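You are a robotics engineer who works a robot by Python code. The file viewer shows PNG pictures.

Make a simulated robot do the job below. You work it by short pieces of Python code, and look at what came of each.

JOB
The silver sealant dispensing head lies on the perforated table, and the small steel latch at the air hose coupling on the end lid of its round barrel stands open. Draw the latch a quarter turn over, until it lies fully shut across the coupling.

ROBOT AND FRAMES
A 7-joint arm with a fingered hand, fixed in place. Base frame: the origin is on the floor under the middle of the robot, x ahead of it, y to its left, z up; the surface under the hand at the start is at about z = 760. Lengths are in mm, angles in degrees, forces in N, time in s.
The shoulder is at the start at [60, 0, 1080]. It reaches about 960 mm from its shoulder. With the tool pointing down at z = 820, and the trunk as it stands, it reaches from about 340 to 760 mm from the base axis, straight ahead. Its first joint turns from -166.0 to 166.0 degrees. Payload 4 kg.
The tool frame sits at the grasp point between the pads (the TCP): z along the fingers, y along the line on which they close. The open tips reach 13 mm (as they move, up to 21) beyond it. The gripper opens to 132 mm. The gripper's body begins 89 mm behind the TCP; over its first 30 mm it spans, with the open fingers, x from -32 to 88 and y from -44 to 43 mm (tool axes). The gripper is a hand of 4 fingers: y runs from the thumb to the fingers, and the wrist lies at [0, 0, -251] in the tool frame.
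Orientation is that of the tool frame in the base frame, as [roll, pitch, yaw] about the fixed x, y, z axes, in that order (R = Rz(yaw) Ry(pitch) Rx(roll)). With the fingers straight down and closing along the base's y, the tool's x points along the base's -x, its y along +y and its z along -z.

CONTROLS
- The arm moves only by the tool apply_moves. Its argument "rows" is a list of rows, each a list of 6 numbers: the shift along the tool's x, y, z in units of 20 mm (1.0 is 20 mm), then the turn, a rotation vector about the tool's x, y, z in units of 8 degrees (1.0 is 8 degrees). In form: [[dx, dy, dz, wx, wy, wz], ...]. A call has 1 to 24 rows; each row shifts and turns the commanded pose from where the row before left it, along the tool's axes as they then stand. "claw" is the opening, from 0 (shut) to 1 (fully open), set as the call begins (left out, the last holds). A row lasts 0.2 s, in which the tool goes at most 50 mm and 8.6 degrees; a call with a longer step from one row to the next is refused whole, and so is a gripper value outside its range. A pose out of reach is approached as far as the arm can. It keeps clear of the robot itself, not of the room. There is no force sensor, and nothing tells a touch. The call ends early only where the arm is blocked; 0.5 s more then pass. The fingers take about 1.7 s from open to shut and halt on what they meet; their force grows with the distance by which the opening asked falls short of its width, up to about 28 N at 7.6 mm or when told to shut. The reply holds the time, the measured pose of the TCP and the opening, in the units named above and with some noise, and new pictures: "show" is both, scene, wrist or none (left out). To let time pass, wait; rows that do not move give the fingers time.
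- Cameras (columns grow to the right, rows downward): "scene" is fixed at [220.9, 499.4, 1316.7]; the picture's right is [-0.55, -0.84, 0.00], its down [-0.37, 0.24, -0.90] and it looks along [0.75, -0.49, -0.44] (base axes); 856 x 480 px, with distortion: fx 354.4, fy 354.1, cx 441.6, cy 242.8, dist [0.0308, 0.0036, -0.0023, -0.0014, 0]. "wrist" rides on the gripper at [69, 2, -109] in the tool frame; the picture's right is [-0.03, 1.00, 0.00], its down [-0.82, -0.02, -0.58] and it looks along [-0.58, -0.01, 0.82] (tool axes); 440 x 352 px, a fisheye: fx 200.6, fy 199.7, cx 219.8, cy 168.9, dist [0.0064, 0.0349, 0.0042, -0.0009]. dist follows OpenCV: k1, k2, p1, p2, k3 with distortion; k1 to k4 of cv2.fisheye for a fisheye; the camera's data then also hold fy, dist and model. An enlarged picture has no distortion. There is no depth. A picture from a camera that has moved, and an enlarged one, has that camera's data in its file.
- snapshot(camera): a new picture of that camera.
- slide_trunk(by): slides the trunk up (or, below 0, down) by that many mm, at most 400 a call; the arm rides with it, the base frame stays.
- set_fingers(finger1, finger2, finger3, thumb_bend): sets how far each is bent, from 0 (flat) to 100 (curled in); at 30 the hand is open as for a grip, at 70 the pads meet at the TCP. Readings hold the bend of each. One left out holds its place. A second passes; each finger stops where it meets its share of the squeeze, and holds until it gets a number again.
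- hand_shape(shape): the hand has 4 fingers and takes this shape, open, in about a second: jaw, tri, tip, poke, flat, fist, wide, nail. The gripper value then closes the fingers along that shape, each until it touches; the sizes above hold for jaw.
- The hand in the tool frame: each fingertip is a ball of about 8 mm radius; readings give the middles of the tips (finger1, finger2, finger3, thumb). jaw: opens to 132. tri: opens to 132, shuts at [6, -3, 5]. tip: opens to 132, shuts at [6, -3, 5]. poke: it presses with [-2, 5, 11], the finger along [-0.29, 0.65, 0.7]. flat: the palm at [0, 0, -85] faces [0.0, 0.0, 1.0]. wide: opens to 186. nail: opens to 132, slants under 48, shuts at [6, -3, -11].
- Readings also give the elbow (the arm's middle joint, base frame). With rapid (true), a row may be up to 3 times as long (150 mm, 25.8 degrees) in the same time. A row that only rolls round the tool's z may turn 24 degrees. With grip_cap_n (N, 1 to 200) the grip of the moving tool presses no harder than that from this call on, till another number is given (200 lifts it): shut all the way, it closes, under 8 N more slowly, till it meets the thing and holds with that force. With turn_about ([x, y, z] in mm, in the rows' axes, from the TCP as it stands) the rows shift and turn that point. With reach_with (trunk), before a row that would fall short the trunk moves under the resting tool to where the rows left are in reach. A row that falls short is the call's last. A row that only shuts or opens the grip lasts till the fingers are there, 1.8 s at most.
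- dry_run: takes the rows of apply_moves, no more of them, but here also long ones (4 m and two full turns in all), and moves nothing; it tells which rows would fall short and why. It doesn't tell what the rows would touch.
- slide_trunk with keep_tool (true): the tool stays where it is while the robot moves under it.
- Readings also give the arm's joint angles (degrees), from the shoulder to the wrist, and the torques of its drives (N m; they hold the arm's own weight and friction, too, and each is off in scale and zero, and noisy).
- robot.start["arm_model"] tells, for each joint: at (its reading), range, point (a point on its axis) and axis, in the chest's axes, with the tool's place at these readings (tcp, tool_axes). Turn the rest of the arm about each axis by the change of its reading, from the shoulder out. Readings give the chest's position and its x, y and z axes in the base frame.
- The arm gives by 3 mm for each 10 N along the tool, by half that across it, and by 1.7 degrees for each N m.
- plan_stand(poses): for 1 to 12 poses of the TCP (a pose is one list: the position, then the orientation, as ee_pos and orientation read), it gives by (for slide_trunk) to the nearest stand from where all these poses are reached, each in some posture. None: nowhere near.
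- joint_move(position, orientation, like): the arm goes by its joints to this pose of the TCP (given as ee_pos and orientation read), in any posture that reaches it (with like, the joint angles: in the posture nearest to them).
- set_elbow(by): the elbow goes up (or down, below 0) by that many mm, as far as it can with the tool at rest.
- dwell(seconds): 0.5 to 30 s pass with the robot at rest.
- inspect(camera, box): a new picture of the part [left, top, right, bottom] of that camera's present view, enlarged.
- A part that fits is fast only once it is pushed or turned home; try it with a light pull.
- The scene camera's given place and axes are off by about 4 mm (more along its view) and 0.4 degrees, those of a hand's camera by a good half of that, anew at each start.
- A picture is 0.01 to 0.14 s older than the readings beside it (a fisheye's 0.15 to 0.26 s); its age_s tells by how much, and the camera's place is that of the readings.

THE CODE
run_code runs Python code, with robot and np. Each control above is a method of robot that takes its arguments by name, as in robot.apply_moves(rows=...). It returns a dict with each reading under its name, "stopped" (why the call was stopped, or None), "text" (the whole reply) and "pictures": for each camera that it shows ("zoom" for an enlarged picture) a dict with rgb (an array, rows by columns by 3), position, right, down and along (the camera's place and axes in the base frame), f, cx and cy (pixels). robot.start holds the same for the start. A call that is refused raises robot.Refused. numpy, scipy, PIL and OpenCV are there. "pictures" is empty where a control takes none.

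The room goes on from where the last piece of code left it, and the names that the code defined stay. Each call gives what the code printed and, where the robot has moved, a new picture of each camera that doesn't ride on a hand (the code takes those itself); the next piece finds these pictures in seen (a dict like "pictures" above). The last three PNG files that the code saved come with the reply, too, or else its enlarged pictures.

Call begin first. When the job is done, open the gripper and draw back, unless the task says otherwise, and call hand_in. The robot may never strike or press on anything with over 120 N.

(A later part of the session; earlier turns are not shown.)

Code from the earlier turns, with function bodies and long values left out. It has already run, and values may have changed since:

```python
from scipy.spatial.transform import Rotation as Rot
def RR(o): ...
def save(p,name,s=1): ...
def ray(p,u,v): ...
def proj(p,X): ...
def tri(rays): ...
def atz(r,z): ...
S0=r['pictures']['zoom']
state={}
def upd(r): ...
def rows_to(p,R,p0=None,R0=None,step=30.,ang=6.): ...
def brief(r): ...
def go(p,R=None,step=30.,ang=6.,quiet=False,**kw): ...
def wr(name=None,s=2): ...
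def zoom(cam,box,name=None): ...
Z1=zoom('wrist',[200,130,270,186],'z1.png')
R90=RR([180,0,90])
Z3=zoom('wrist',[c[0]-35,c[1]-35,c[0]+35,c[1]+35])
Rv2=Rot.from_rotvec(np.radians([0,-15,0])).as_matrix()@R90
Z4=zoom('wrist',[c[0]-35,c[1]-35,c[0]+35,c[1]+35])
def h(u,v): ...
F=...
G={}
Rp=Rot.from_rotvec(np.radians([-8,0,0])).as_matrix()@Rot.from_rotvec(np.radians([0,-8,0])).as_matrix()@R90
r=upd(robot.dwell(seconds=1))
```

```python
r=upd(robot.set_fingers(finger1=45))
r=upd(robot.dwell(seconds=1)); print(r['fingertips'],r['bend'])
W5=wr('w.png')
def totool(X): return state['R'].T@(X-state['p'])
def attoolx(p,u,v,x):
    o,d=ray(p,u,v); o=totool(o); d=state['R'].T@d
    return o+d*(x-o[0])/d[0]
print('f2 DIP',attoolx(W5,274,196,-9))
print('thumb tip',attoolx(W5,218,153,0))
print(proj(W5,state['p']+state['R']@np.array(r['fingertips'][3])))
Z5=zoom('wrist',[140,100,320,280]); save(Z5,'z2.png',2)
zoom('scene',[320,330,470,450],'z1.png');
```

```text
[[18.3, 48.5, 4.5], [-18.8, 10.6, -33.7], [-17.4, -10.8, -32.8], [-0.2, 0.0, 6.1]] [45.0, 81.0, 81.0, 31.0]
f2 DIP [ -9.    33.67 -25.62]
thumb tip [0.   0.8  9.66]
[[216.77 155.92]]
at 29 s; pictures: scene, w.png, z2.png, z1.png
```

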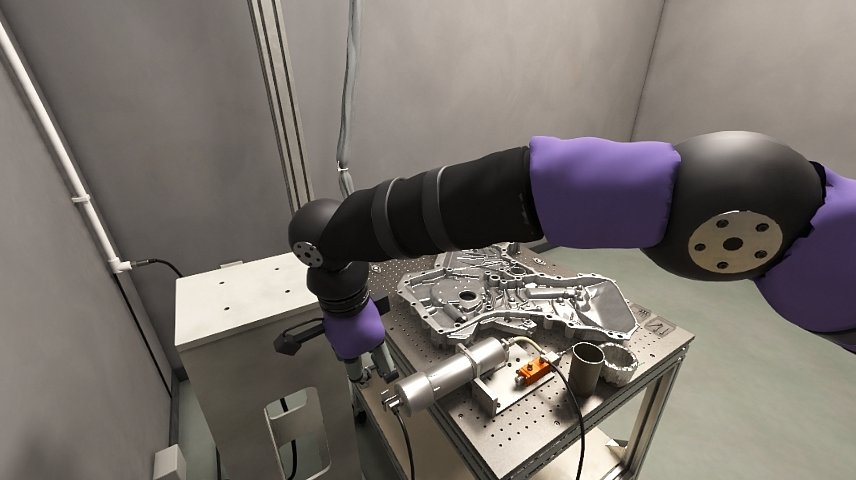

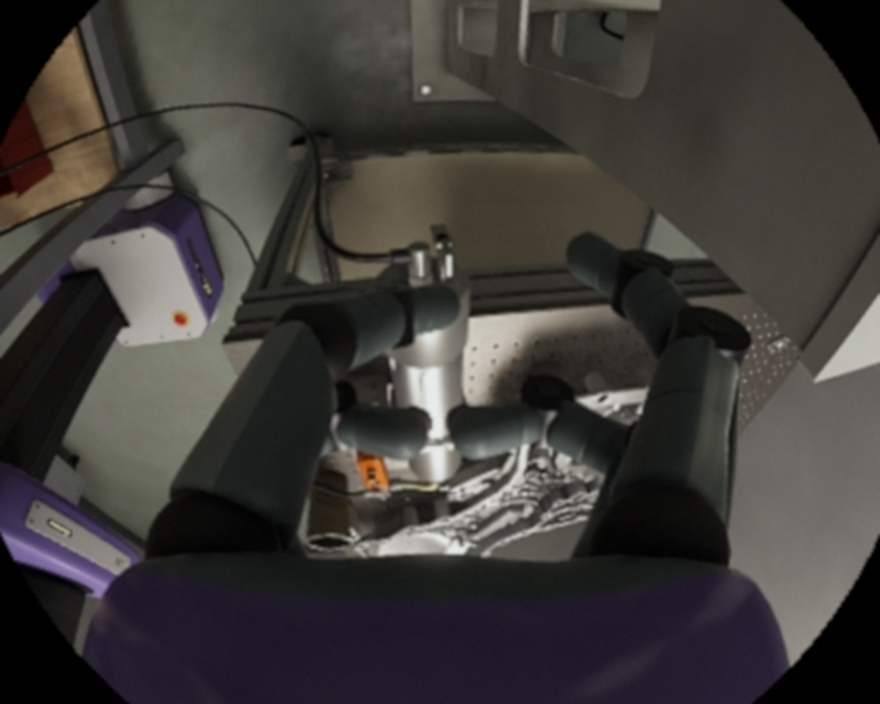

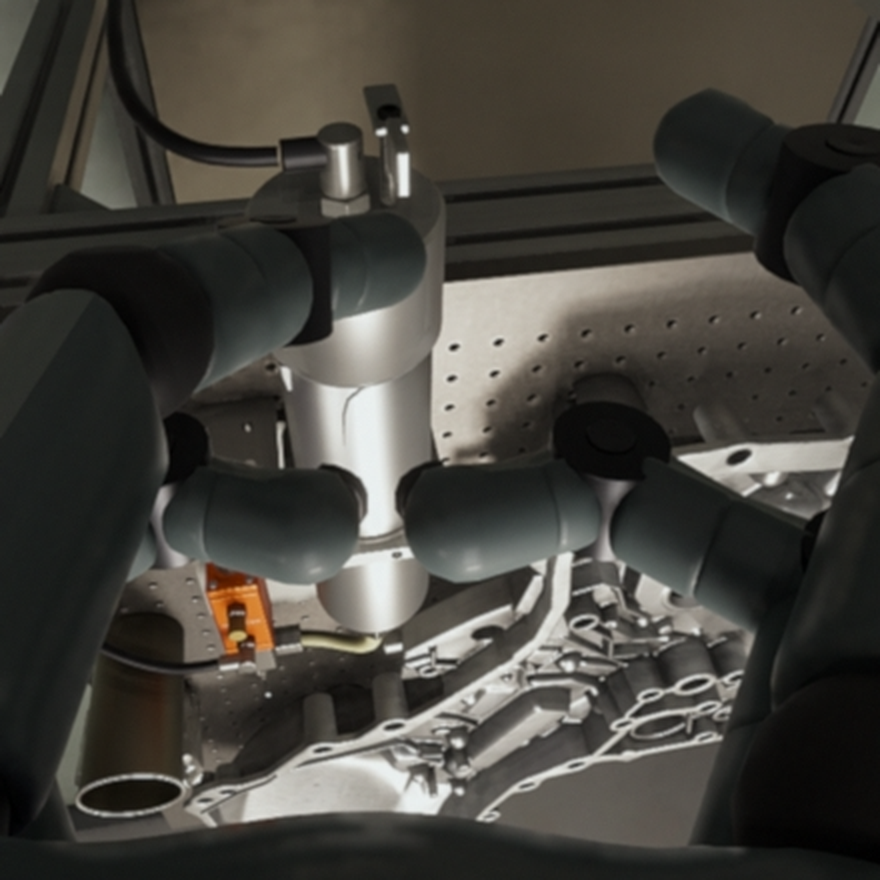

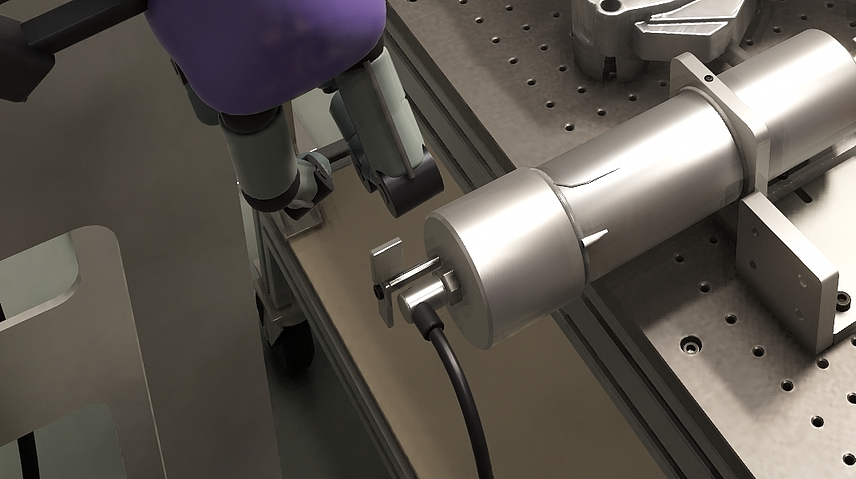

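```python
def rv(v): return Rot.from_rotvec(np.radians(v)).as_matrix()
Rp=rv([-12,0,0])@rv([0,-9,0])@rv([0,0,-8])@R90
tipT=np.array([0,0,5.7])
for n_,q in dict(dip3=[-18,-34,-26],pip3=[-18,-58,-48],dip2=[-18,34,-26],f1=[18,48.5,4.5],f1k=[18,75,-45],tdip=[7,-16,-11.5]).items(): print(n_,Rp@(np.array(q)-tipT))
PIV=np.array([633.6,346.5,805.4])
def ball(th,s=19.,n=9.5):
    t=np.radians(th); return PIV+s*np.array([np.sin(t),0,np.cos(t)])+n*np.array([-np.cos(t),0,np.sin(t)])
def tcp(b): return np.array(b)-Rp@tipT
def curball(): return state['p']+state['R']@np.array(state['r']['fingertips'][3])
rows=rows_to(tcp([617,347,850]),Rp); p0=tcp([617,347,850])
for b in [ball(0),ball(45),ball(95)]:
    rows+=rows_to(tcp(b),Rp,p0,Rp); p0=tcp(b)
print(robot.dry_run(rows=rows)['text'])
r=go(tcp([617,348,855]),Rp,step=15)
r=upd(robot.dwell(seconds=0.5)); print(curball())
def look(a='w.png',b='z1.png',hw=45):
    global Wl,Zl,Sl
    Wl=wr()
    c=proj(Wl,PIV+[3,0,8])[0]
    Zl=zoom('wrist',[c[0]-hw,c[1]-hw,c[0]+hw,c[1]+hw]); save(Zl,a,2)
    Sl=zoom('scene',[345,370,435,430],b)
look()
```

```text
dip3 [-40.69  -7.47  27.81]
pip3 [-67.6   -0.46  44.74]
dip2 [ 25.82 -14.54  40.08]
f1 [49.72 12.72  6.59]
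f1k [67.9  20.13 59.19]
tdip [-17.38  12.01  12.44]
every row is in reach
fingertips at the last pose, as now bent (base frame): [[704.0, 359.0, 819.0], [656.0, 336.0, 856.0], [634.0, 338.0, 852.0], [654.0, 347.0, 813.0]]
{'stopped': None, 'clock': 30.1, 'ee_pos': [616.7, 347.6, 859.0], 'orientation': [169.8, 10.8, 82.1], 'finger_gap': 37.7, 'joint angles': [-42.7, 62.5, -11.6, 55.1, -5.1, 63.4, 46.6], 'joint torques': [-0.34, -25.9, -2.39, -5.99, -0.26, -0.3, 0.02], 'elbow': [320.2, 230.7, 1220.4]}
[617.59 346.54 853.34]
at 31 s; pictures: scene, w.png, z1.png
```

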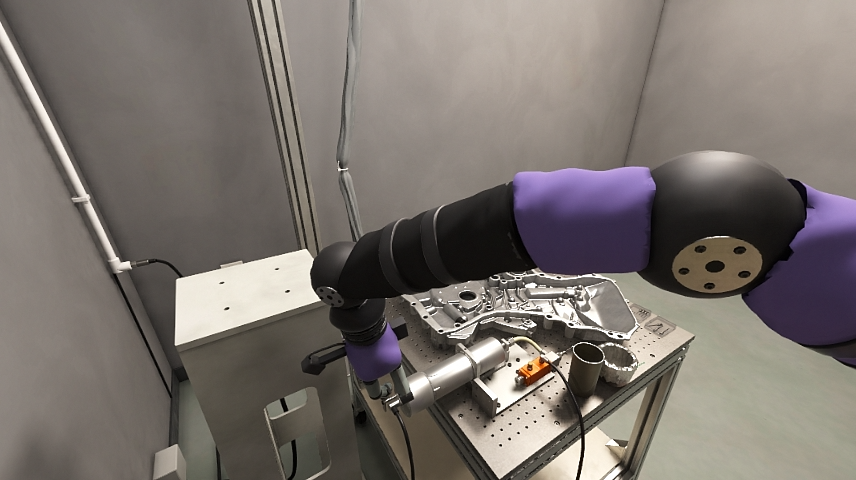

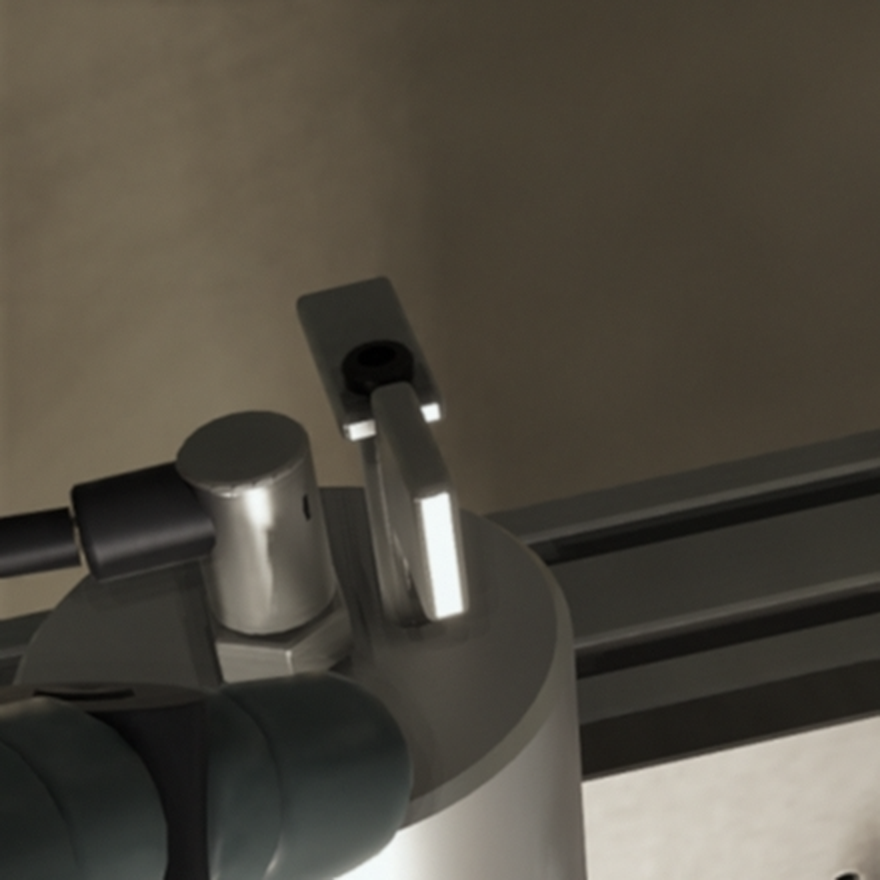

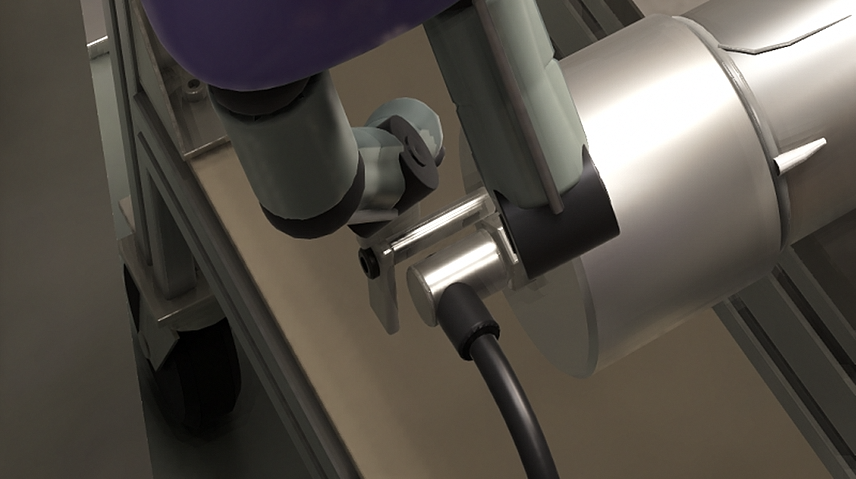

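```python
Z6=Zl
for k,uv in dict(screw=(376,354),tab_out=(432,493),tab_in=(449,617),coup=(243,447),bl1=(295,297),bl2=(387,276)).items():
    F[k].append((Z6,h(*uv)))
    X,e=tri([ray(p,*u) for p,u in F[k][1:]]); G[k]=X; print(k,X,e)
print(proj(Z6,curball())*2)
r=go(tcp([616,347.5,838]),Rp,step=6,quiet=True); print(curball())
r=go(tcp([617,347,826.5]),Rp,step=4)
r=upd(robot.dwell(seconds=0.5)); print(curball(),r['fingertips'])
look()
```

```text
screw [633.78 353.01 804.76] [0.47, 0.29, 0.79, 1.3]
tab_out [633.83 353.3  828.92] [1.09, 0.35, 0.81, 1.18]
tab_in [634.35 339.79 828.71] [0.86, 0.15, 0.88, 1.31]
coup [619.96 347.08 805.6 ] [0.88, 0.54, 0.81, 1.15]
bl1 [628.62 351.53 787.34] [0.66, 0.61, 1.06]
bl2 [638.15 351.86 787.43] [0.58, 0.43, 0.93]
[[303.83 799.69]]
[616.66 348.45 838.85]
{'stopped': None, 'clock': 32.7, 'ee_pos': [615.8, 349.1, 831.6], 'orientation': [169.6, 10.5, 81.9], 'finger_gap': 37.7, 'joint angles': [-42.8, 64.3, -11.5, 56.3, -5.0, 60.0, 47.3], 'joint torques': [-0.66, -25.39, -2.18, -6.03, -0.27, -0.34, 0.09], 'elbow': [321.4, 232.8, 1207.3]}
[616.71 347.67 825.94] [[18.3, 48.5, 4.5], [-18.8, 10.6, -33.7], [-17.4, -10.8, -32.8], [-0.2, 0.0, 6.1]]
at 33 s; pictures: scene, w.png, z1.png
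```

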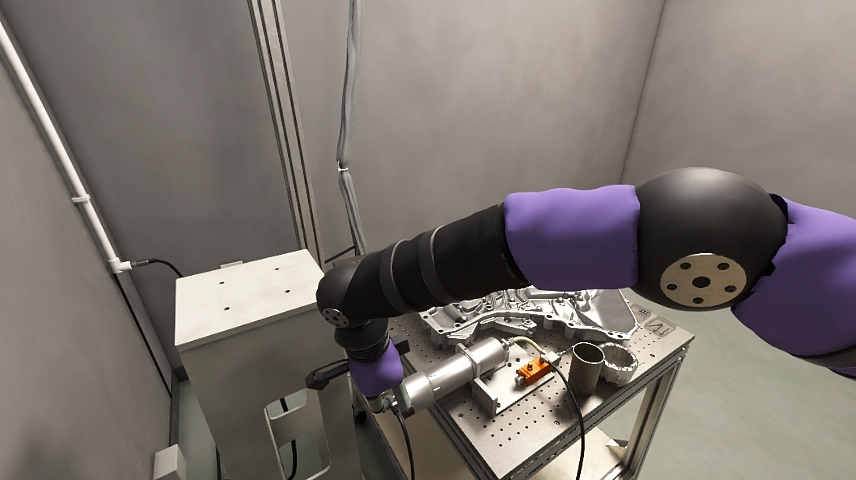

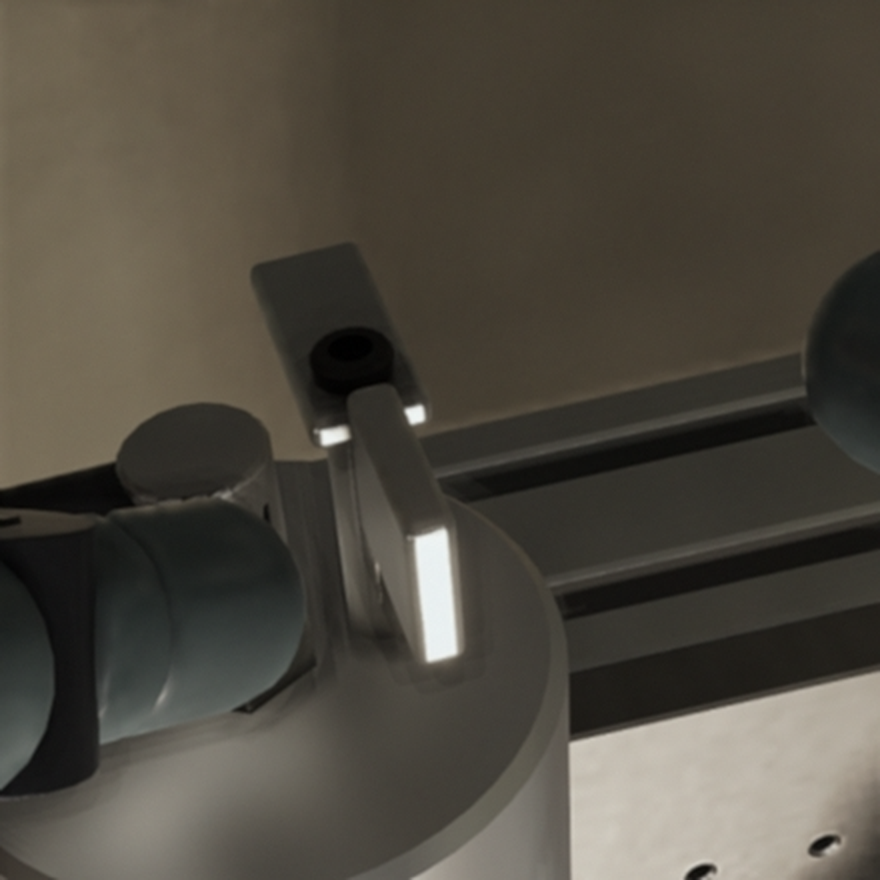

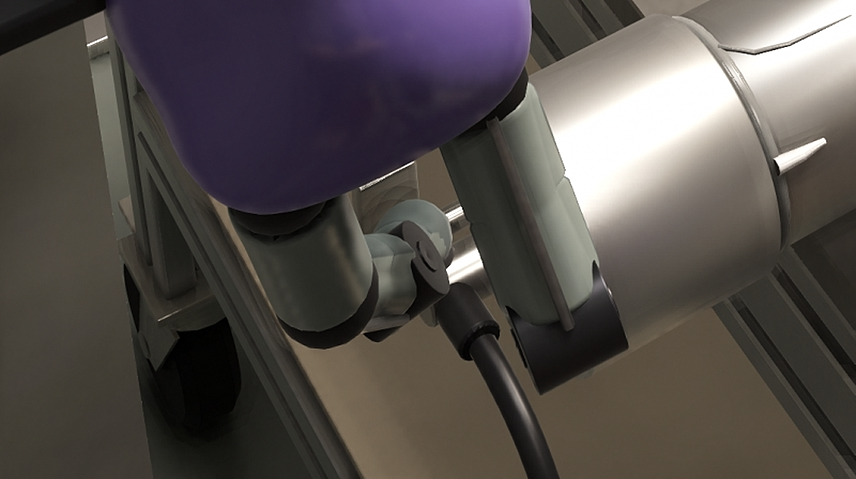

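```python
PIV=np.array([633.7,346.8,805.1])
nom=curball().copy()
def path(pts,step=1.5,**kw):
    global nom
    rows=[]
    for b in pts:
        b=np.array(b,float); n=int(max(1,np.ceil(np.linalg.norm(b-nom)/step)))
        d=state['R'].T@((b-nom)/n)/20
        rows+=[[float(d[0]),float(d[1]),float(d[2]),0,0,0]]*n; nom=b
    for i in range(0,len(rows),24):
        r=upd(robot.apply_moves(rows=rows[i:i+24],**kw))
        if r['stopped']: print(r['text']); break
    r=upd(robot.dwell(seconds=0.5)); brief(r)
    print('nom',nom,'ball',curball(),r['fingertips'][3])
path([ball(t) for t in (0,10,20,30)])
look()
```

```text
{'stopped': None, 'clock': 37.1, 'ee_pos': [633.8, 347.7, 832.0], 'orientation': [169.6, 10.4, 81.9], 'finger_gap': 38.5, 'joint angles': [-41.1, 67.2, -11.2, 50.0, -4.8, 63.0, 46.0], 'joint torques': [0.51, -26.28, -2.57, -5.91, -0.4, -0.44, 0.09], 'elbow': [332.3, 227.0, 1191.3]}
nom [634.97 346.8  826.3 ] ball [634.1  346.71 826.36] [0.1, -0.6, 5.7]
at 37 s; pictures: scene, w.png, z1.png
```

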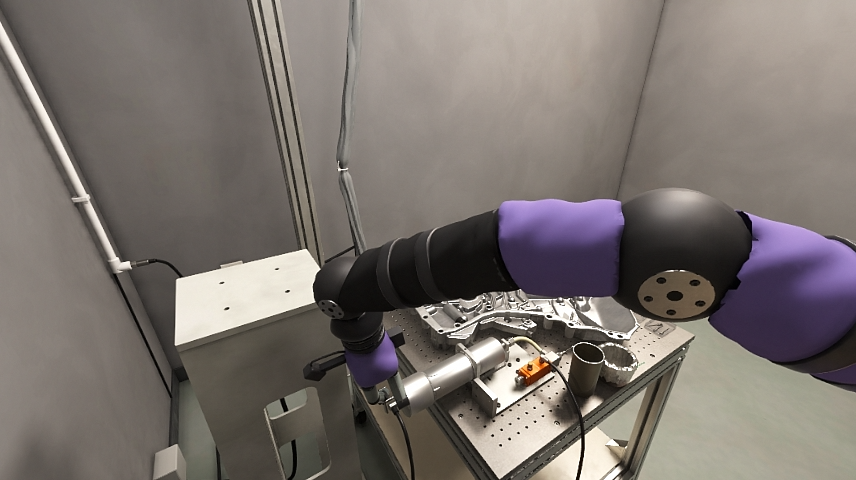

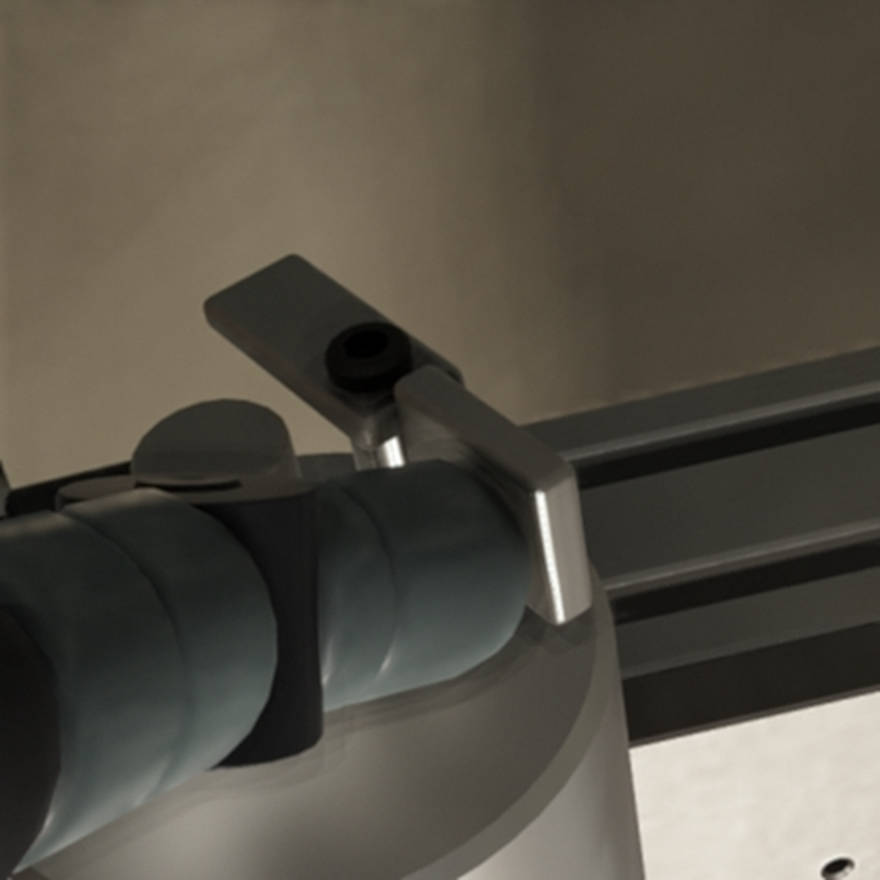

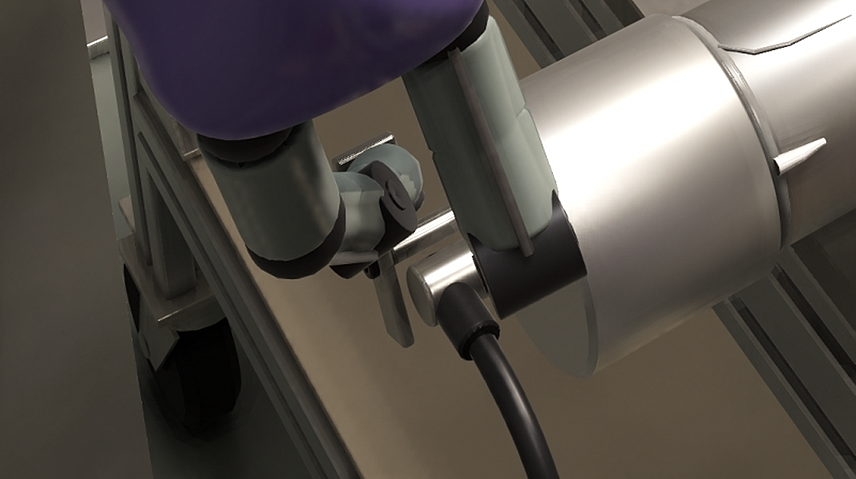

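```python
def aty(p,uv,y): o,d=ray(p,*uv); return o+d*(y-o[1])/d[1]
def angle(p,scr,b1,b2):
    s=aty(p,h(*scr),353.0); m=(aty(p,h(*b1),351.3)+aty(p,h(*b2),351.3))/2
    v=m-s; e=aty(p,h(*b2),351.3)-aty(p,h(*b1),351.3)
    return s,m,np.degrees(np.arctan2(-v[0],-v[2])),np.degrees(np.arctan2(-e[2],e[0]))
print(angle(Z6,(376,354),(295,297),(387,276)))
print(angle(Zl,(367,343),(201,304),(295,252)))
path([ball(t) for t in (40,50,60,70)],step=1.2)
look()
```

```text
(array([634.53, 353.  , 802.3 ]), array([634.29, 351.3 , 784.96]), np.float64(0.7876337174573111), np.float64(1.5714564625203635))
(array([633.3 , 353.  , 805.37]), array([625.2 , 351.3 , 790.03]), np.float64(27.824623314918643), np.float64(28.619962798044536))
{'stopped': None, 'clock': 41.1, 'ee_pos': [646.8, 348.7, 826.8], 'orientation': [169.6, 10.5, 81.9], 'finger_gap': 37.4, 'joint angles': [-39.9, 70.6, -11.1, 43.8, -4.7, 65.6, 45.2], 'joint torques': [-0.39, -25.99, -1.79, -6.38, -0.18, -0.41, 0.07], 'elbow': [338.6, 226.1, 1167.4]}
nom [648.3  346.8  820.53] ball [647.82 347.01 821.84] [-0.6, 0.3, 5.3]
at 41 s; pictures: scene, w.png, z1.png
```

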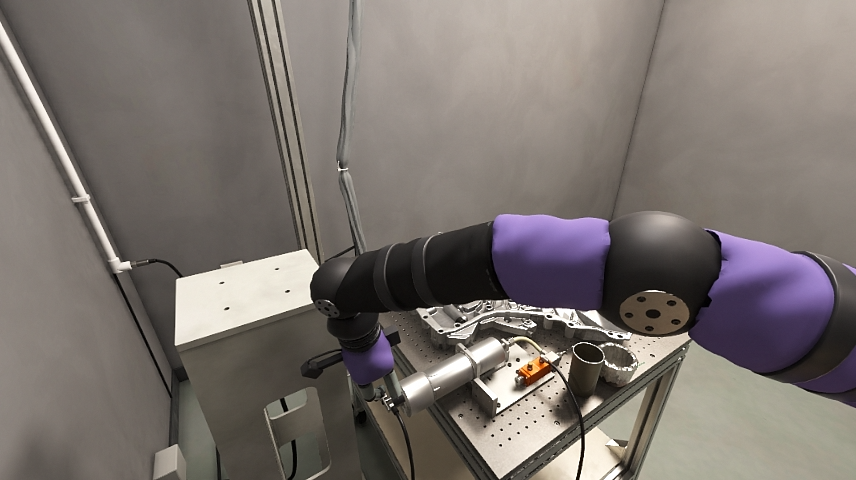

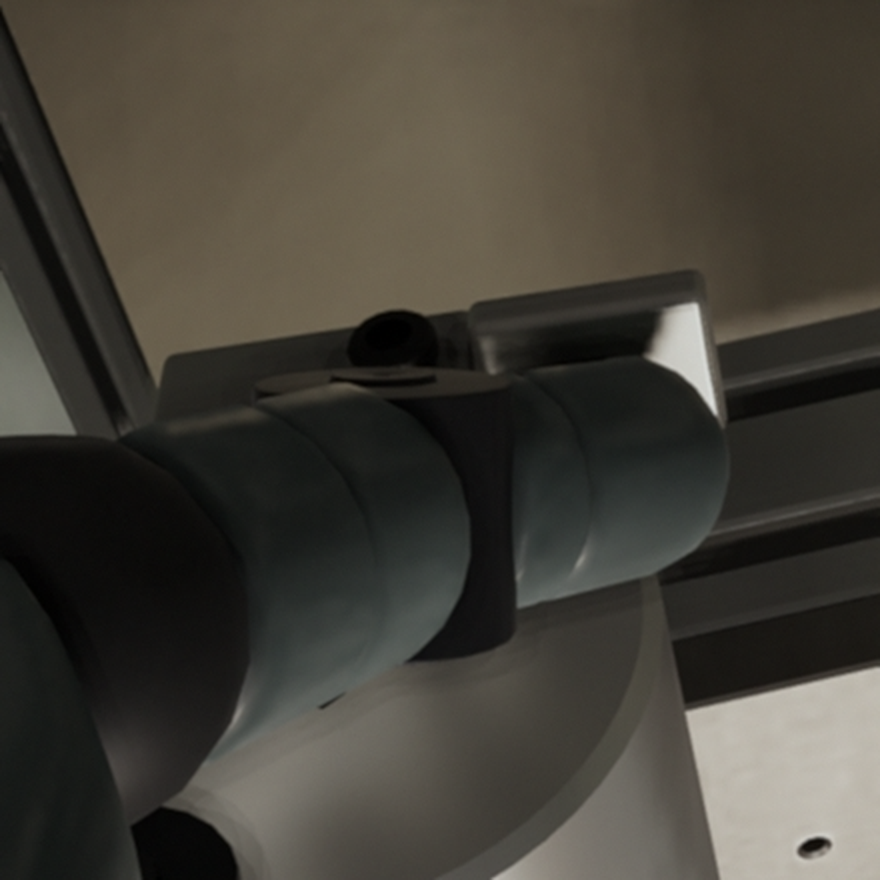

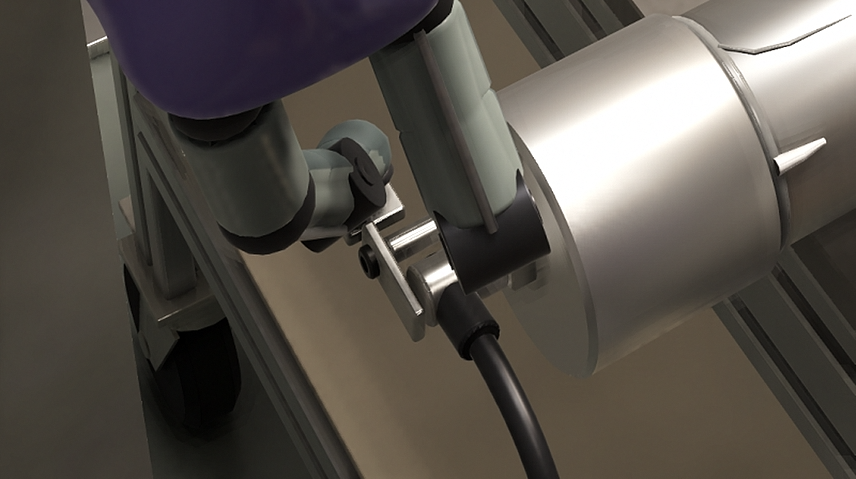

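```python
a=aty(Zl,h(474,306),353.2); b=aty(Zl,h(700,272),353.2); print(a,b,np.degrees(np.arctan2((b-a)[0],(b-a)[2])))
a=aty(Zl,h(172,355),351.3); b=aty(Zl,h(465,311),351.3); print(a,b,np.degrees(np.arctan2((b-a)[0],(b-a)[2])))
S1=zoom('scene',[372,380,420,420],'z1.png')
```

```text
[640.56 353.2  804.75] [657.71 353.2  806.74] 83.40688106398714
[616.74 351.3  799.88] [639.76 351.3  802.54] 83.39052468544935
at 41 s; pictures: z1.png
```

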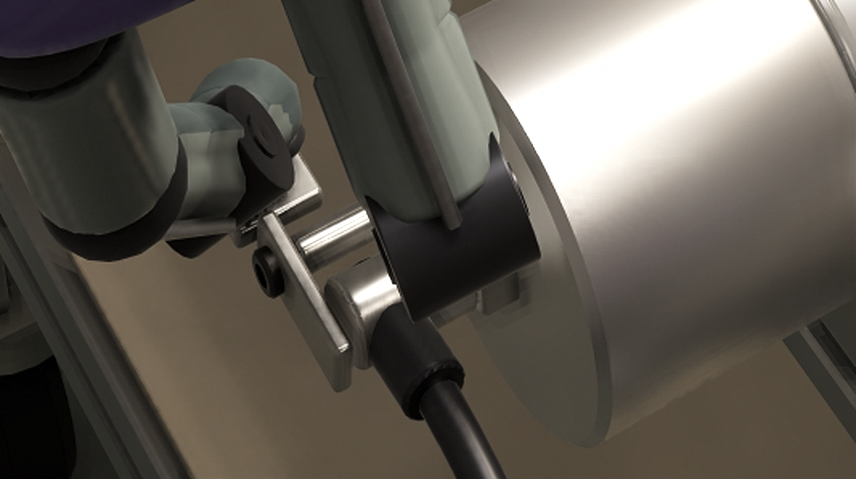

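```python
path([ball(t) for t in (75,80)],step=0.8)
look()
S1=zoom('scene',[372,380,420,420],'z1.png')
```

```text
{'stopped': None, 'clock': 42.9, 'ee_pos': [649.2, 348.0, 824.4], 'orientation': [169.6, 10.4, 81.9], 'finger_gap': 37.3, 'joint angles': [-39.7, 71.3, -11.0, 42.5, -4.6, 66.2, 45.1], 'joint torques': [-0.31, -26.38, -1.87, -6.35, -0.24, -0.31, 0.07], 'elbow': [344.3, 227.4, 1162.1]}
nom [650.76 346.8  817.75] ball [650.22 346.32 819.43] [-0.6, 0.3, 5.3]
at 43 s; pictures: scene, w.png, z1.png
```

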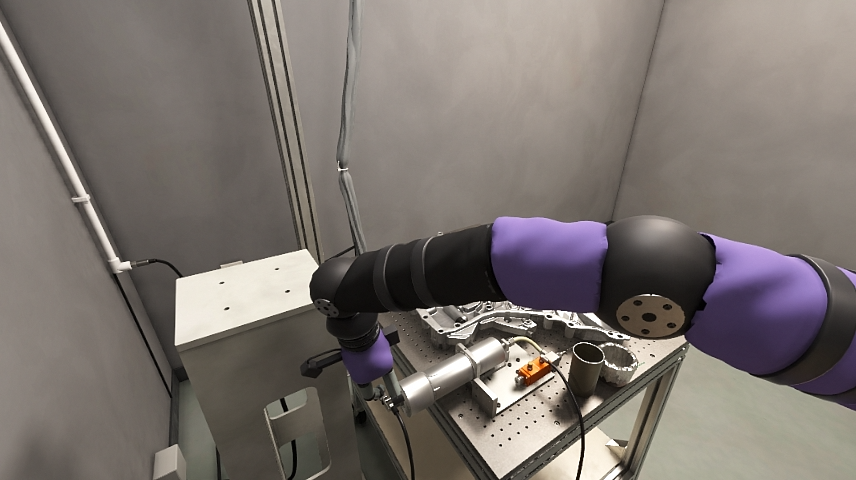

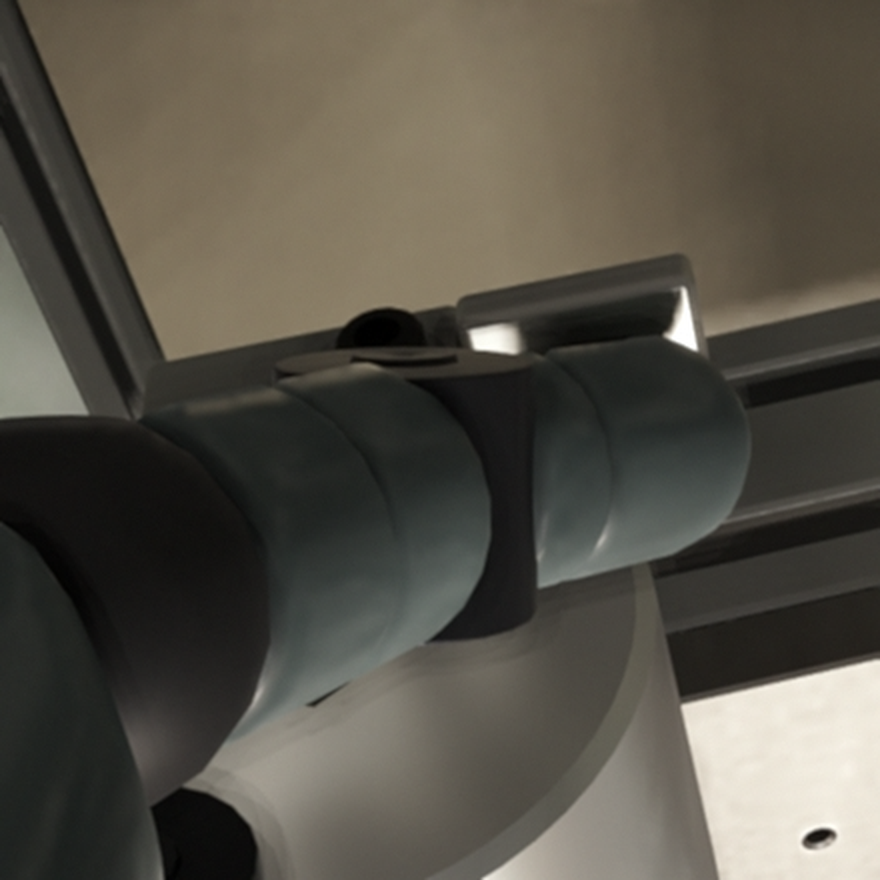

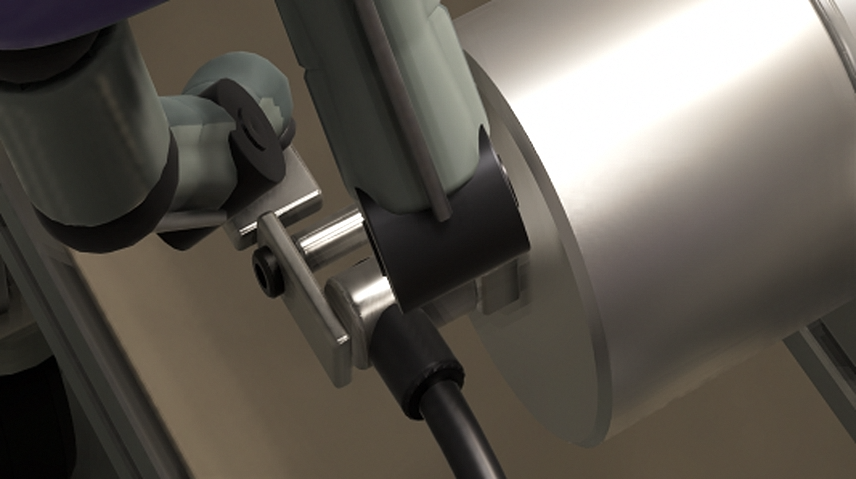

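```python
def edge(p,a,b,y=353.2):
    a=aty(p,h(*a),y); b=aty(p,h(*b),y); return a,b,np.degrees(np.arctan2((b-a)[0],(b-a)[2]))
print(edge(Zl,(462,298),(684,254)))
print(edge(Zl,(160,362),(450,306),351.3))
path([nom+[0.3,0,-2]],step=0.7)
look()
S2=zoom('scene',[372,380,420,420],'z1.png')
```

```text
(array([639.85, 353.2 , 803.61]), array([656.96, 353.2 , 804.24]), np.float64(87.87079024144037))
(array([616.02, 351.3 , 800.68]), array([638.74, 351.3 , 801.71]), np.float64(87.40524096259944))
{'stopped': None, 'clock': 44.4, 'ee_pos': [650.3, 347.7, 822.6], 'orientation': [169.6, 10.4, 81.9], 'finger_gap': 36.5, 'joint angles': [-39.6, 71.4, -11.0, 42.6, -4.6, 65.9, 45.1], 'joint torques': [0.48, -24.51, -2.17, -5.7, -0.28, -0.28, 0.06], 'elbow': [343.4, 224.4, 1161.1]}
nom [651.06 346.8  815.75] ball [651.71 347.25 817.95] [0.6, 0.6, 4.8]
at 44 s; pictures: scene, w.png, z1.png
```

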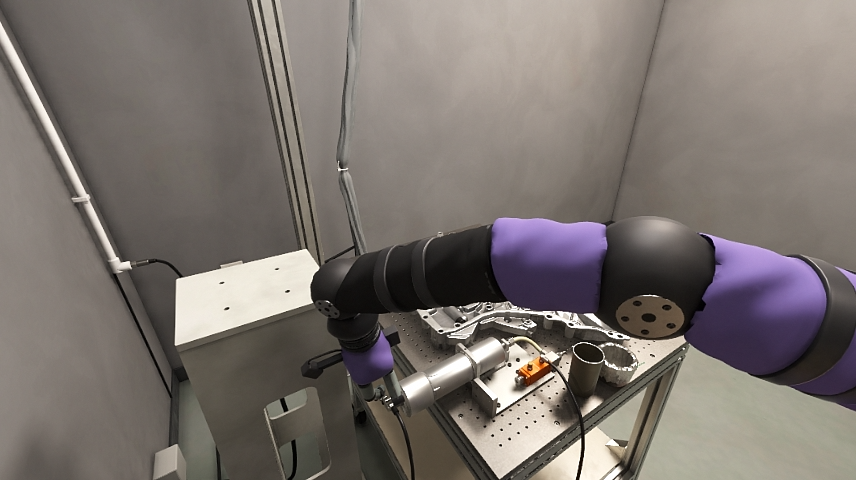

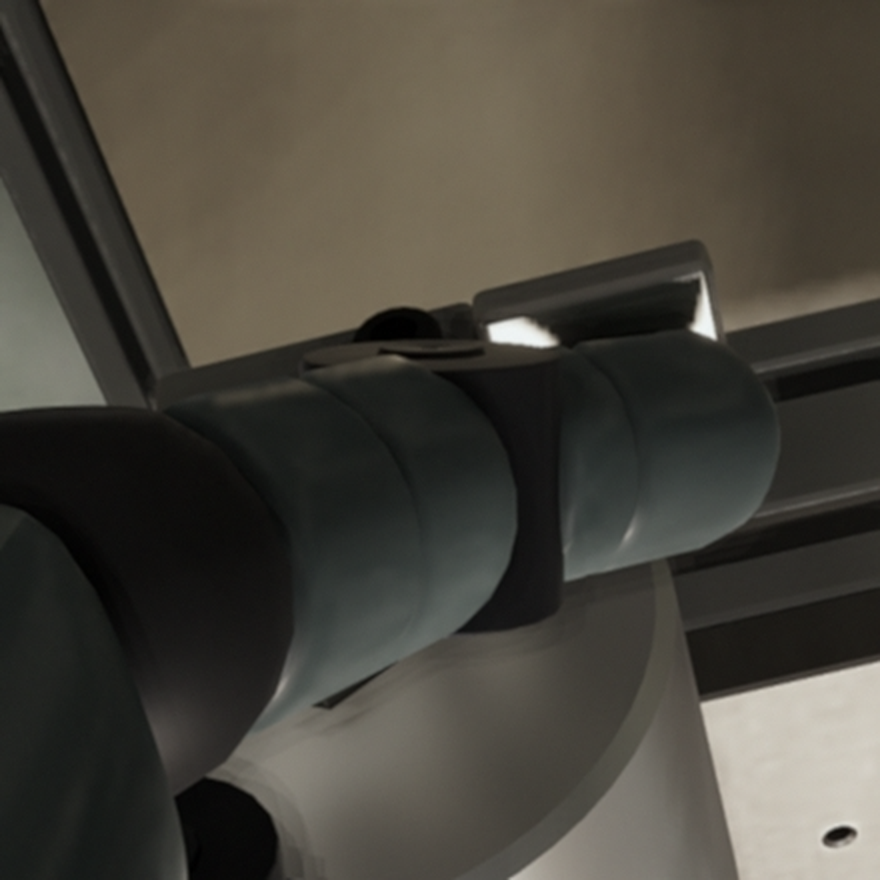

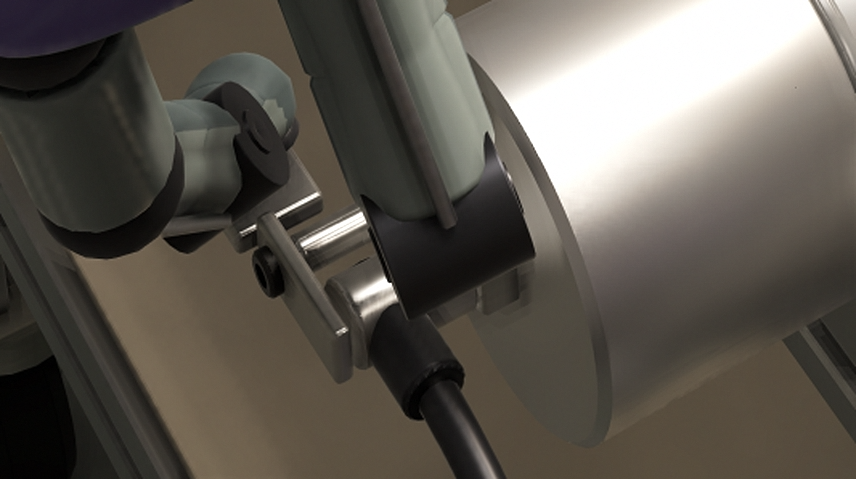

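```python
print(edge(Zl,(478,293),(698,239)))
path([nom+[0,0,-1.5]],step=0.5)
look()
S3=zoom('scene',[372,380,420,420],'z1.png')
```

```text
(array([640.48, 353.2 , 802.8 ]), array([657.73, 353.2 , 802.13]), np.float64(92.24651508498543))
{'stopped': None, 'clock': 45.7, 'ee_pos': [649.4, 347.1, 821.0], 'orientation': [169.5, 10.4, 81.9], 'finger_gap': 36.7, 'joint angles': [-39.7, 71.5, -11.0, 42.4, -4.6, 66.0, 45.1], 'joint torques': [0.03, -23.74, -1.79, -5.43, -0.16, -0.53, 0.06], 'elbow': [341.7, 225.6, 1164.0]}
nom [651.06 346.8  814.25] ball [650.82 346.65 816.36] [0.6, 0.6, 4.8]
at 46 s; pictures: scene, w.png, z1.png
```

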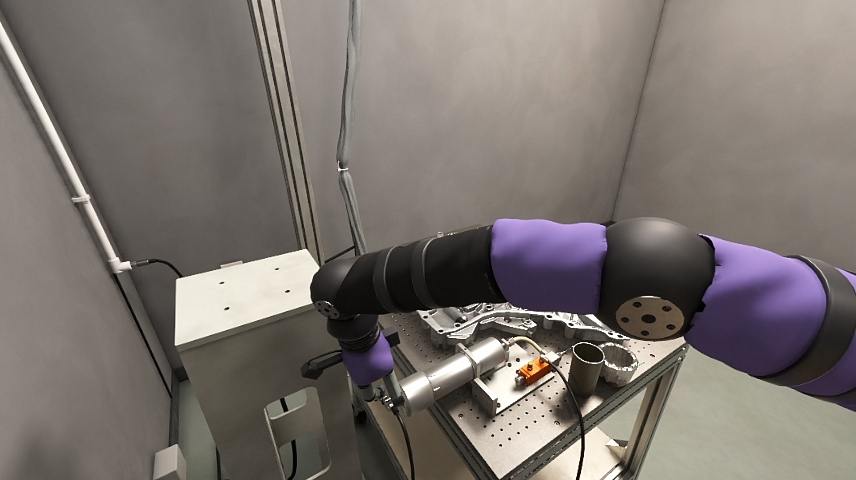

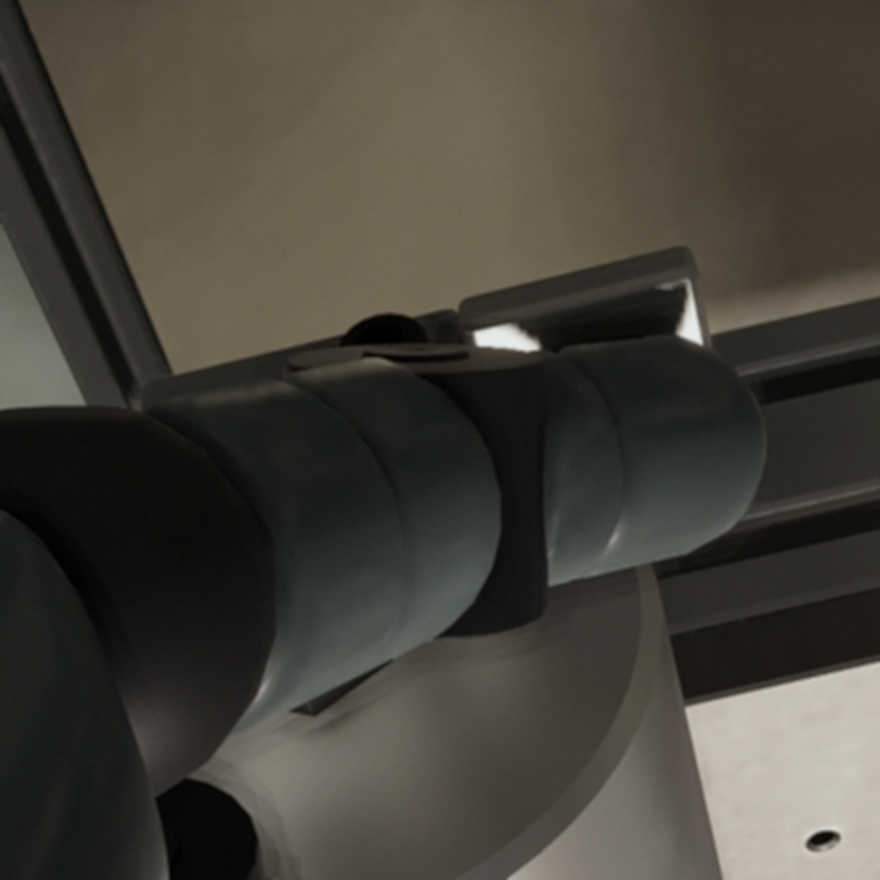

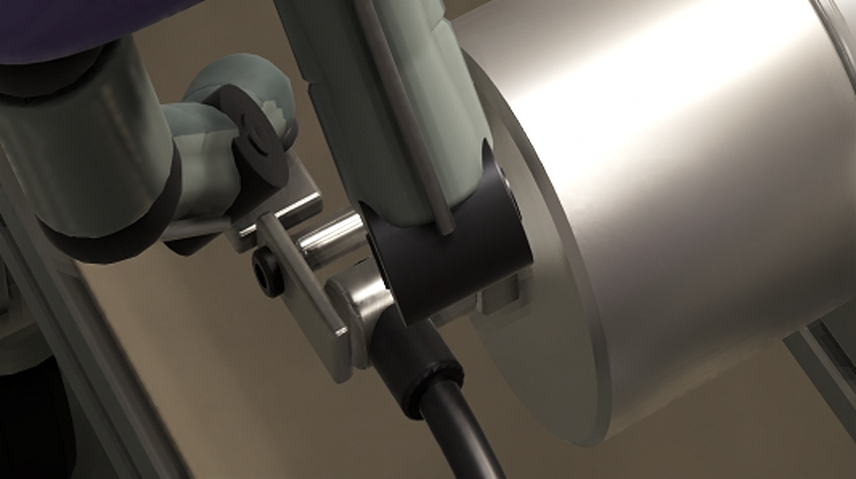

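```python
print(edge(Zl,(464,300),(686,246)))
path([nom+[0,0,10]],step=2)
path([nom+[-10,8,40]],step=8)
look()
S4=zoom('scene',[372,380,420,420],'z1.png')
```

```text
(array([639.47, 353.2 , 803.83]), array([656.64, 353.2 , 803.28]), np.float64(91.8393713029581))
{'stopped': None, 'clock': 47.4, 'ee_pos': [648.9, 348.3, 829.9], 'orientation': [169.6, 10.5, 81.9], 'finger_gap': 37.4, 'joint angles': [-39.6, 71.0, -11.0, 42.2, -4.6, 66.8, 44.9], 'joint torques': [-0.2, -26.19, -2.14, -6.33, -0.27, -0.35, 0.12], 'elbow': [343.7, 225.6, 1165.1]}
nom [651.06 346.8  824.25] ball [649.81 346.99 825.77] [-0.4, 0.3, 4.4]
{'stopped': None, 'clock': 49.6, 'ee_pos': [641.9, 355.6, 870.3], 'orientation': [169.6, 10.5, 81.9], 'finger_gap': 37.4, 'joint angles': [-40.7, 66.8, -11.1, 43.9, -4.8, 69.4, 45.1], 'joint torques': [-0.31, -26.49, -1.84, -6.46, -0.24, -0.3, 0.12], 'elbow': [333.8, 226.1, 1192.2]}
nom [641.06 354.8  864.25] ball [642.81 354.29 866.17] [-0.4, 0.3, 4.4]
at 50 s; pictures: scene, w.png, z1.png
```

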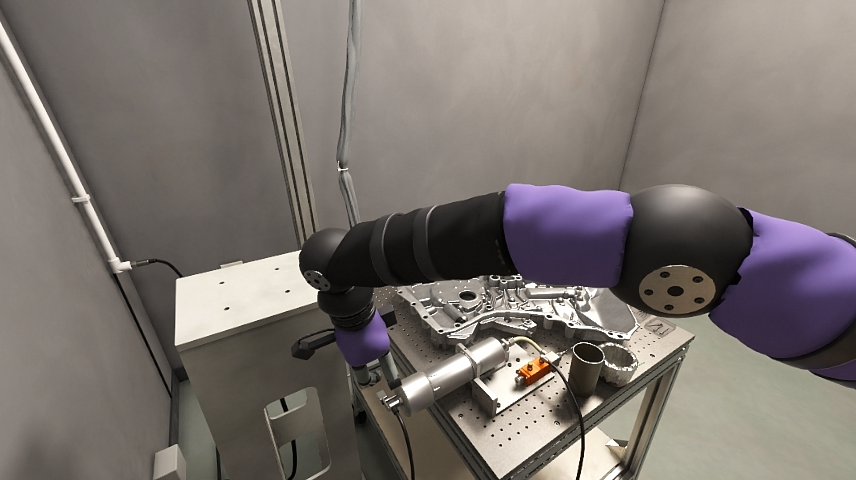

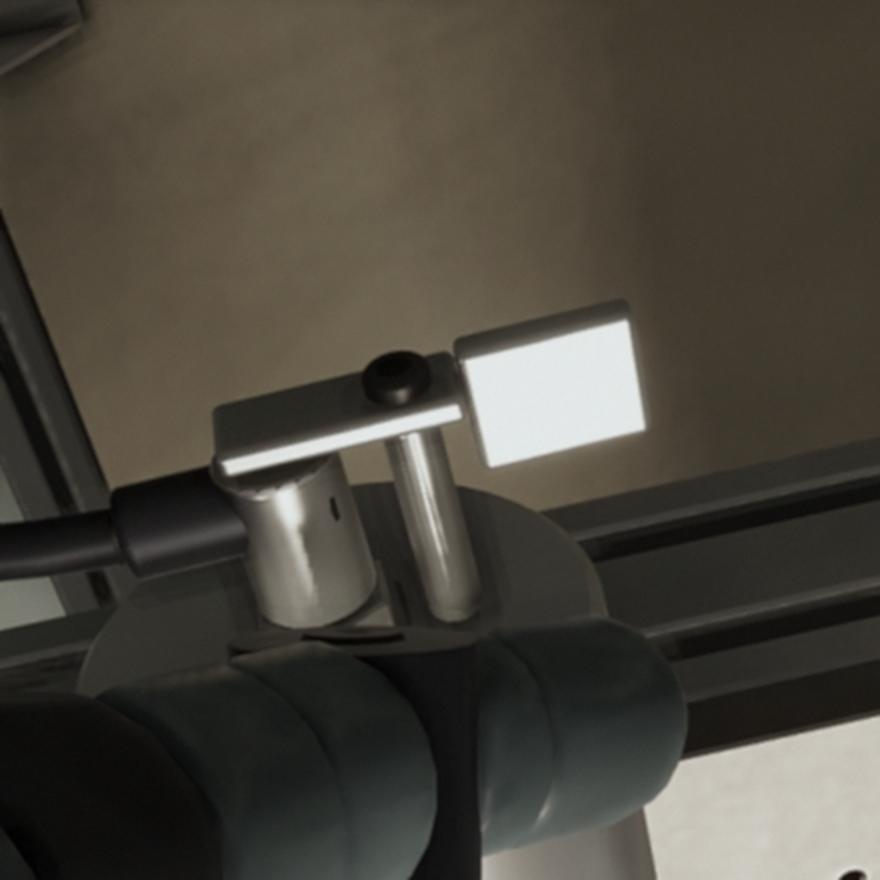

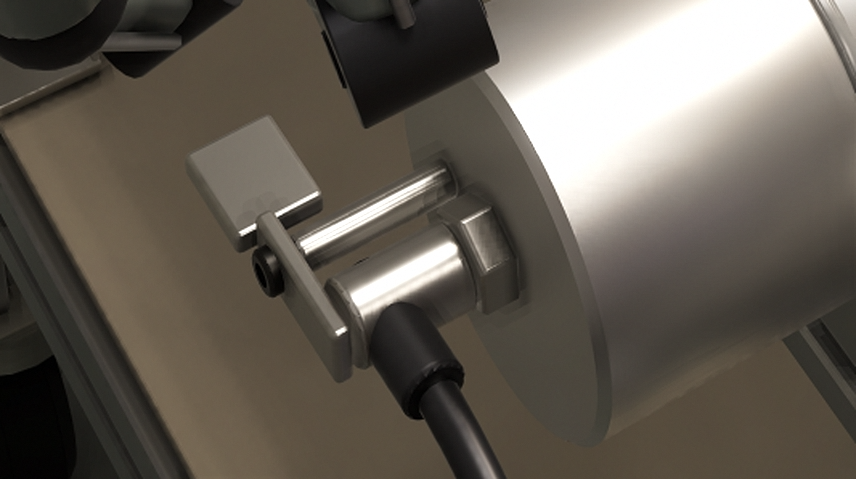

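```python
print(edge(Zl,(222,462),(458,405),351.3))
r=go([560,330,990],Rp,step=20)
upd(robot.hand_shape(shape='jaw'))
r=go([500,150,1020],R90,step=25,claw=1)
r=upd(robot.dwell(seconds=5)); brief(r)
S5=zoom('scene',[372,380,420,420],'z1.png')
zoom('scene',[360,300,620,460],'z2.png');
```

```text
(array([615.45, 351.3 , 810.05]), array([638.84, 351.3 , 809.16]), np.float64(92.17612130265012))
{'stopped': None, 'clock': 51.5, 'ee_pos': [556.7, 331.0, 991.4], 'orientation': [169.5, 10.6, 82.0], 'finger_gap': 37.5, 'joint angles': [-46.7, 43.1, -12.5, 70.0, -6.8, 67.9, 47.1], 'joint torques': [-0.1, -21.52, -2.24, -6.23, -0.32, -0.15, 0.13], 'elbow': [257.5, 196.7, 1325.0]}
{'stopped': None, 'clock': 54.6, 'ee_pos': [498.9, 146.9, 1018.0], 'orientation': [179.7, 0.1, 89.8], 'finger_gap': 131.2, 'joint angles': [-25.5, 20.3, -8.4, 102.0, 3.2, 57.7, 16.2], 'joint torques': [-0.62, -14.86, -1.32, -6.37, -0.05, -0.19, 0.09], 'elbow': [211.6, 66.4, 1413.2]}
{'stopped': None, 'clock': 59.6, 'ee_pos': [499.1, 147.3, 1018.0], 'orientation': [179.7, 0.2, 89.8], 'finger_gap': 131.2, 'joint angles': [-25.6, 20.3, -8.4, 102.0, 3.1, 57.7, 16.3], 'joint torques': [-0.2, -15.35, -1.09, -6.15, 0.06, -0.25, 0.11], 'elbow': [209.6, 64.4, 1414.4]}
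at 60 s; pictures: scene, z1.png, z2.png
```

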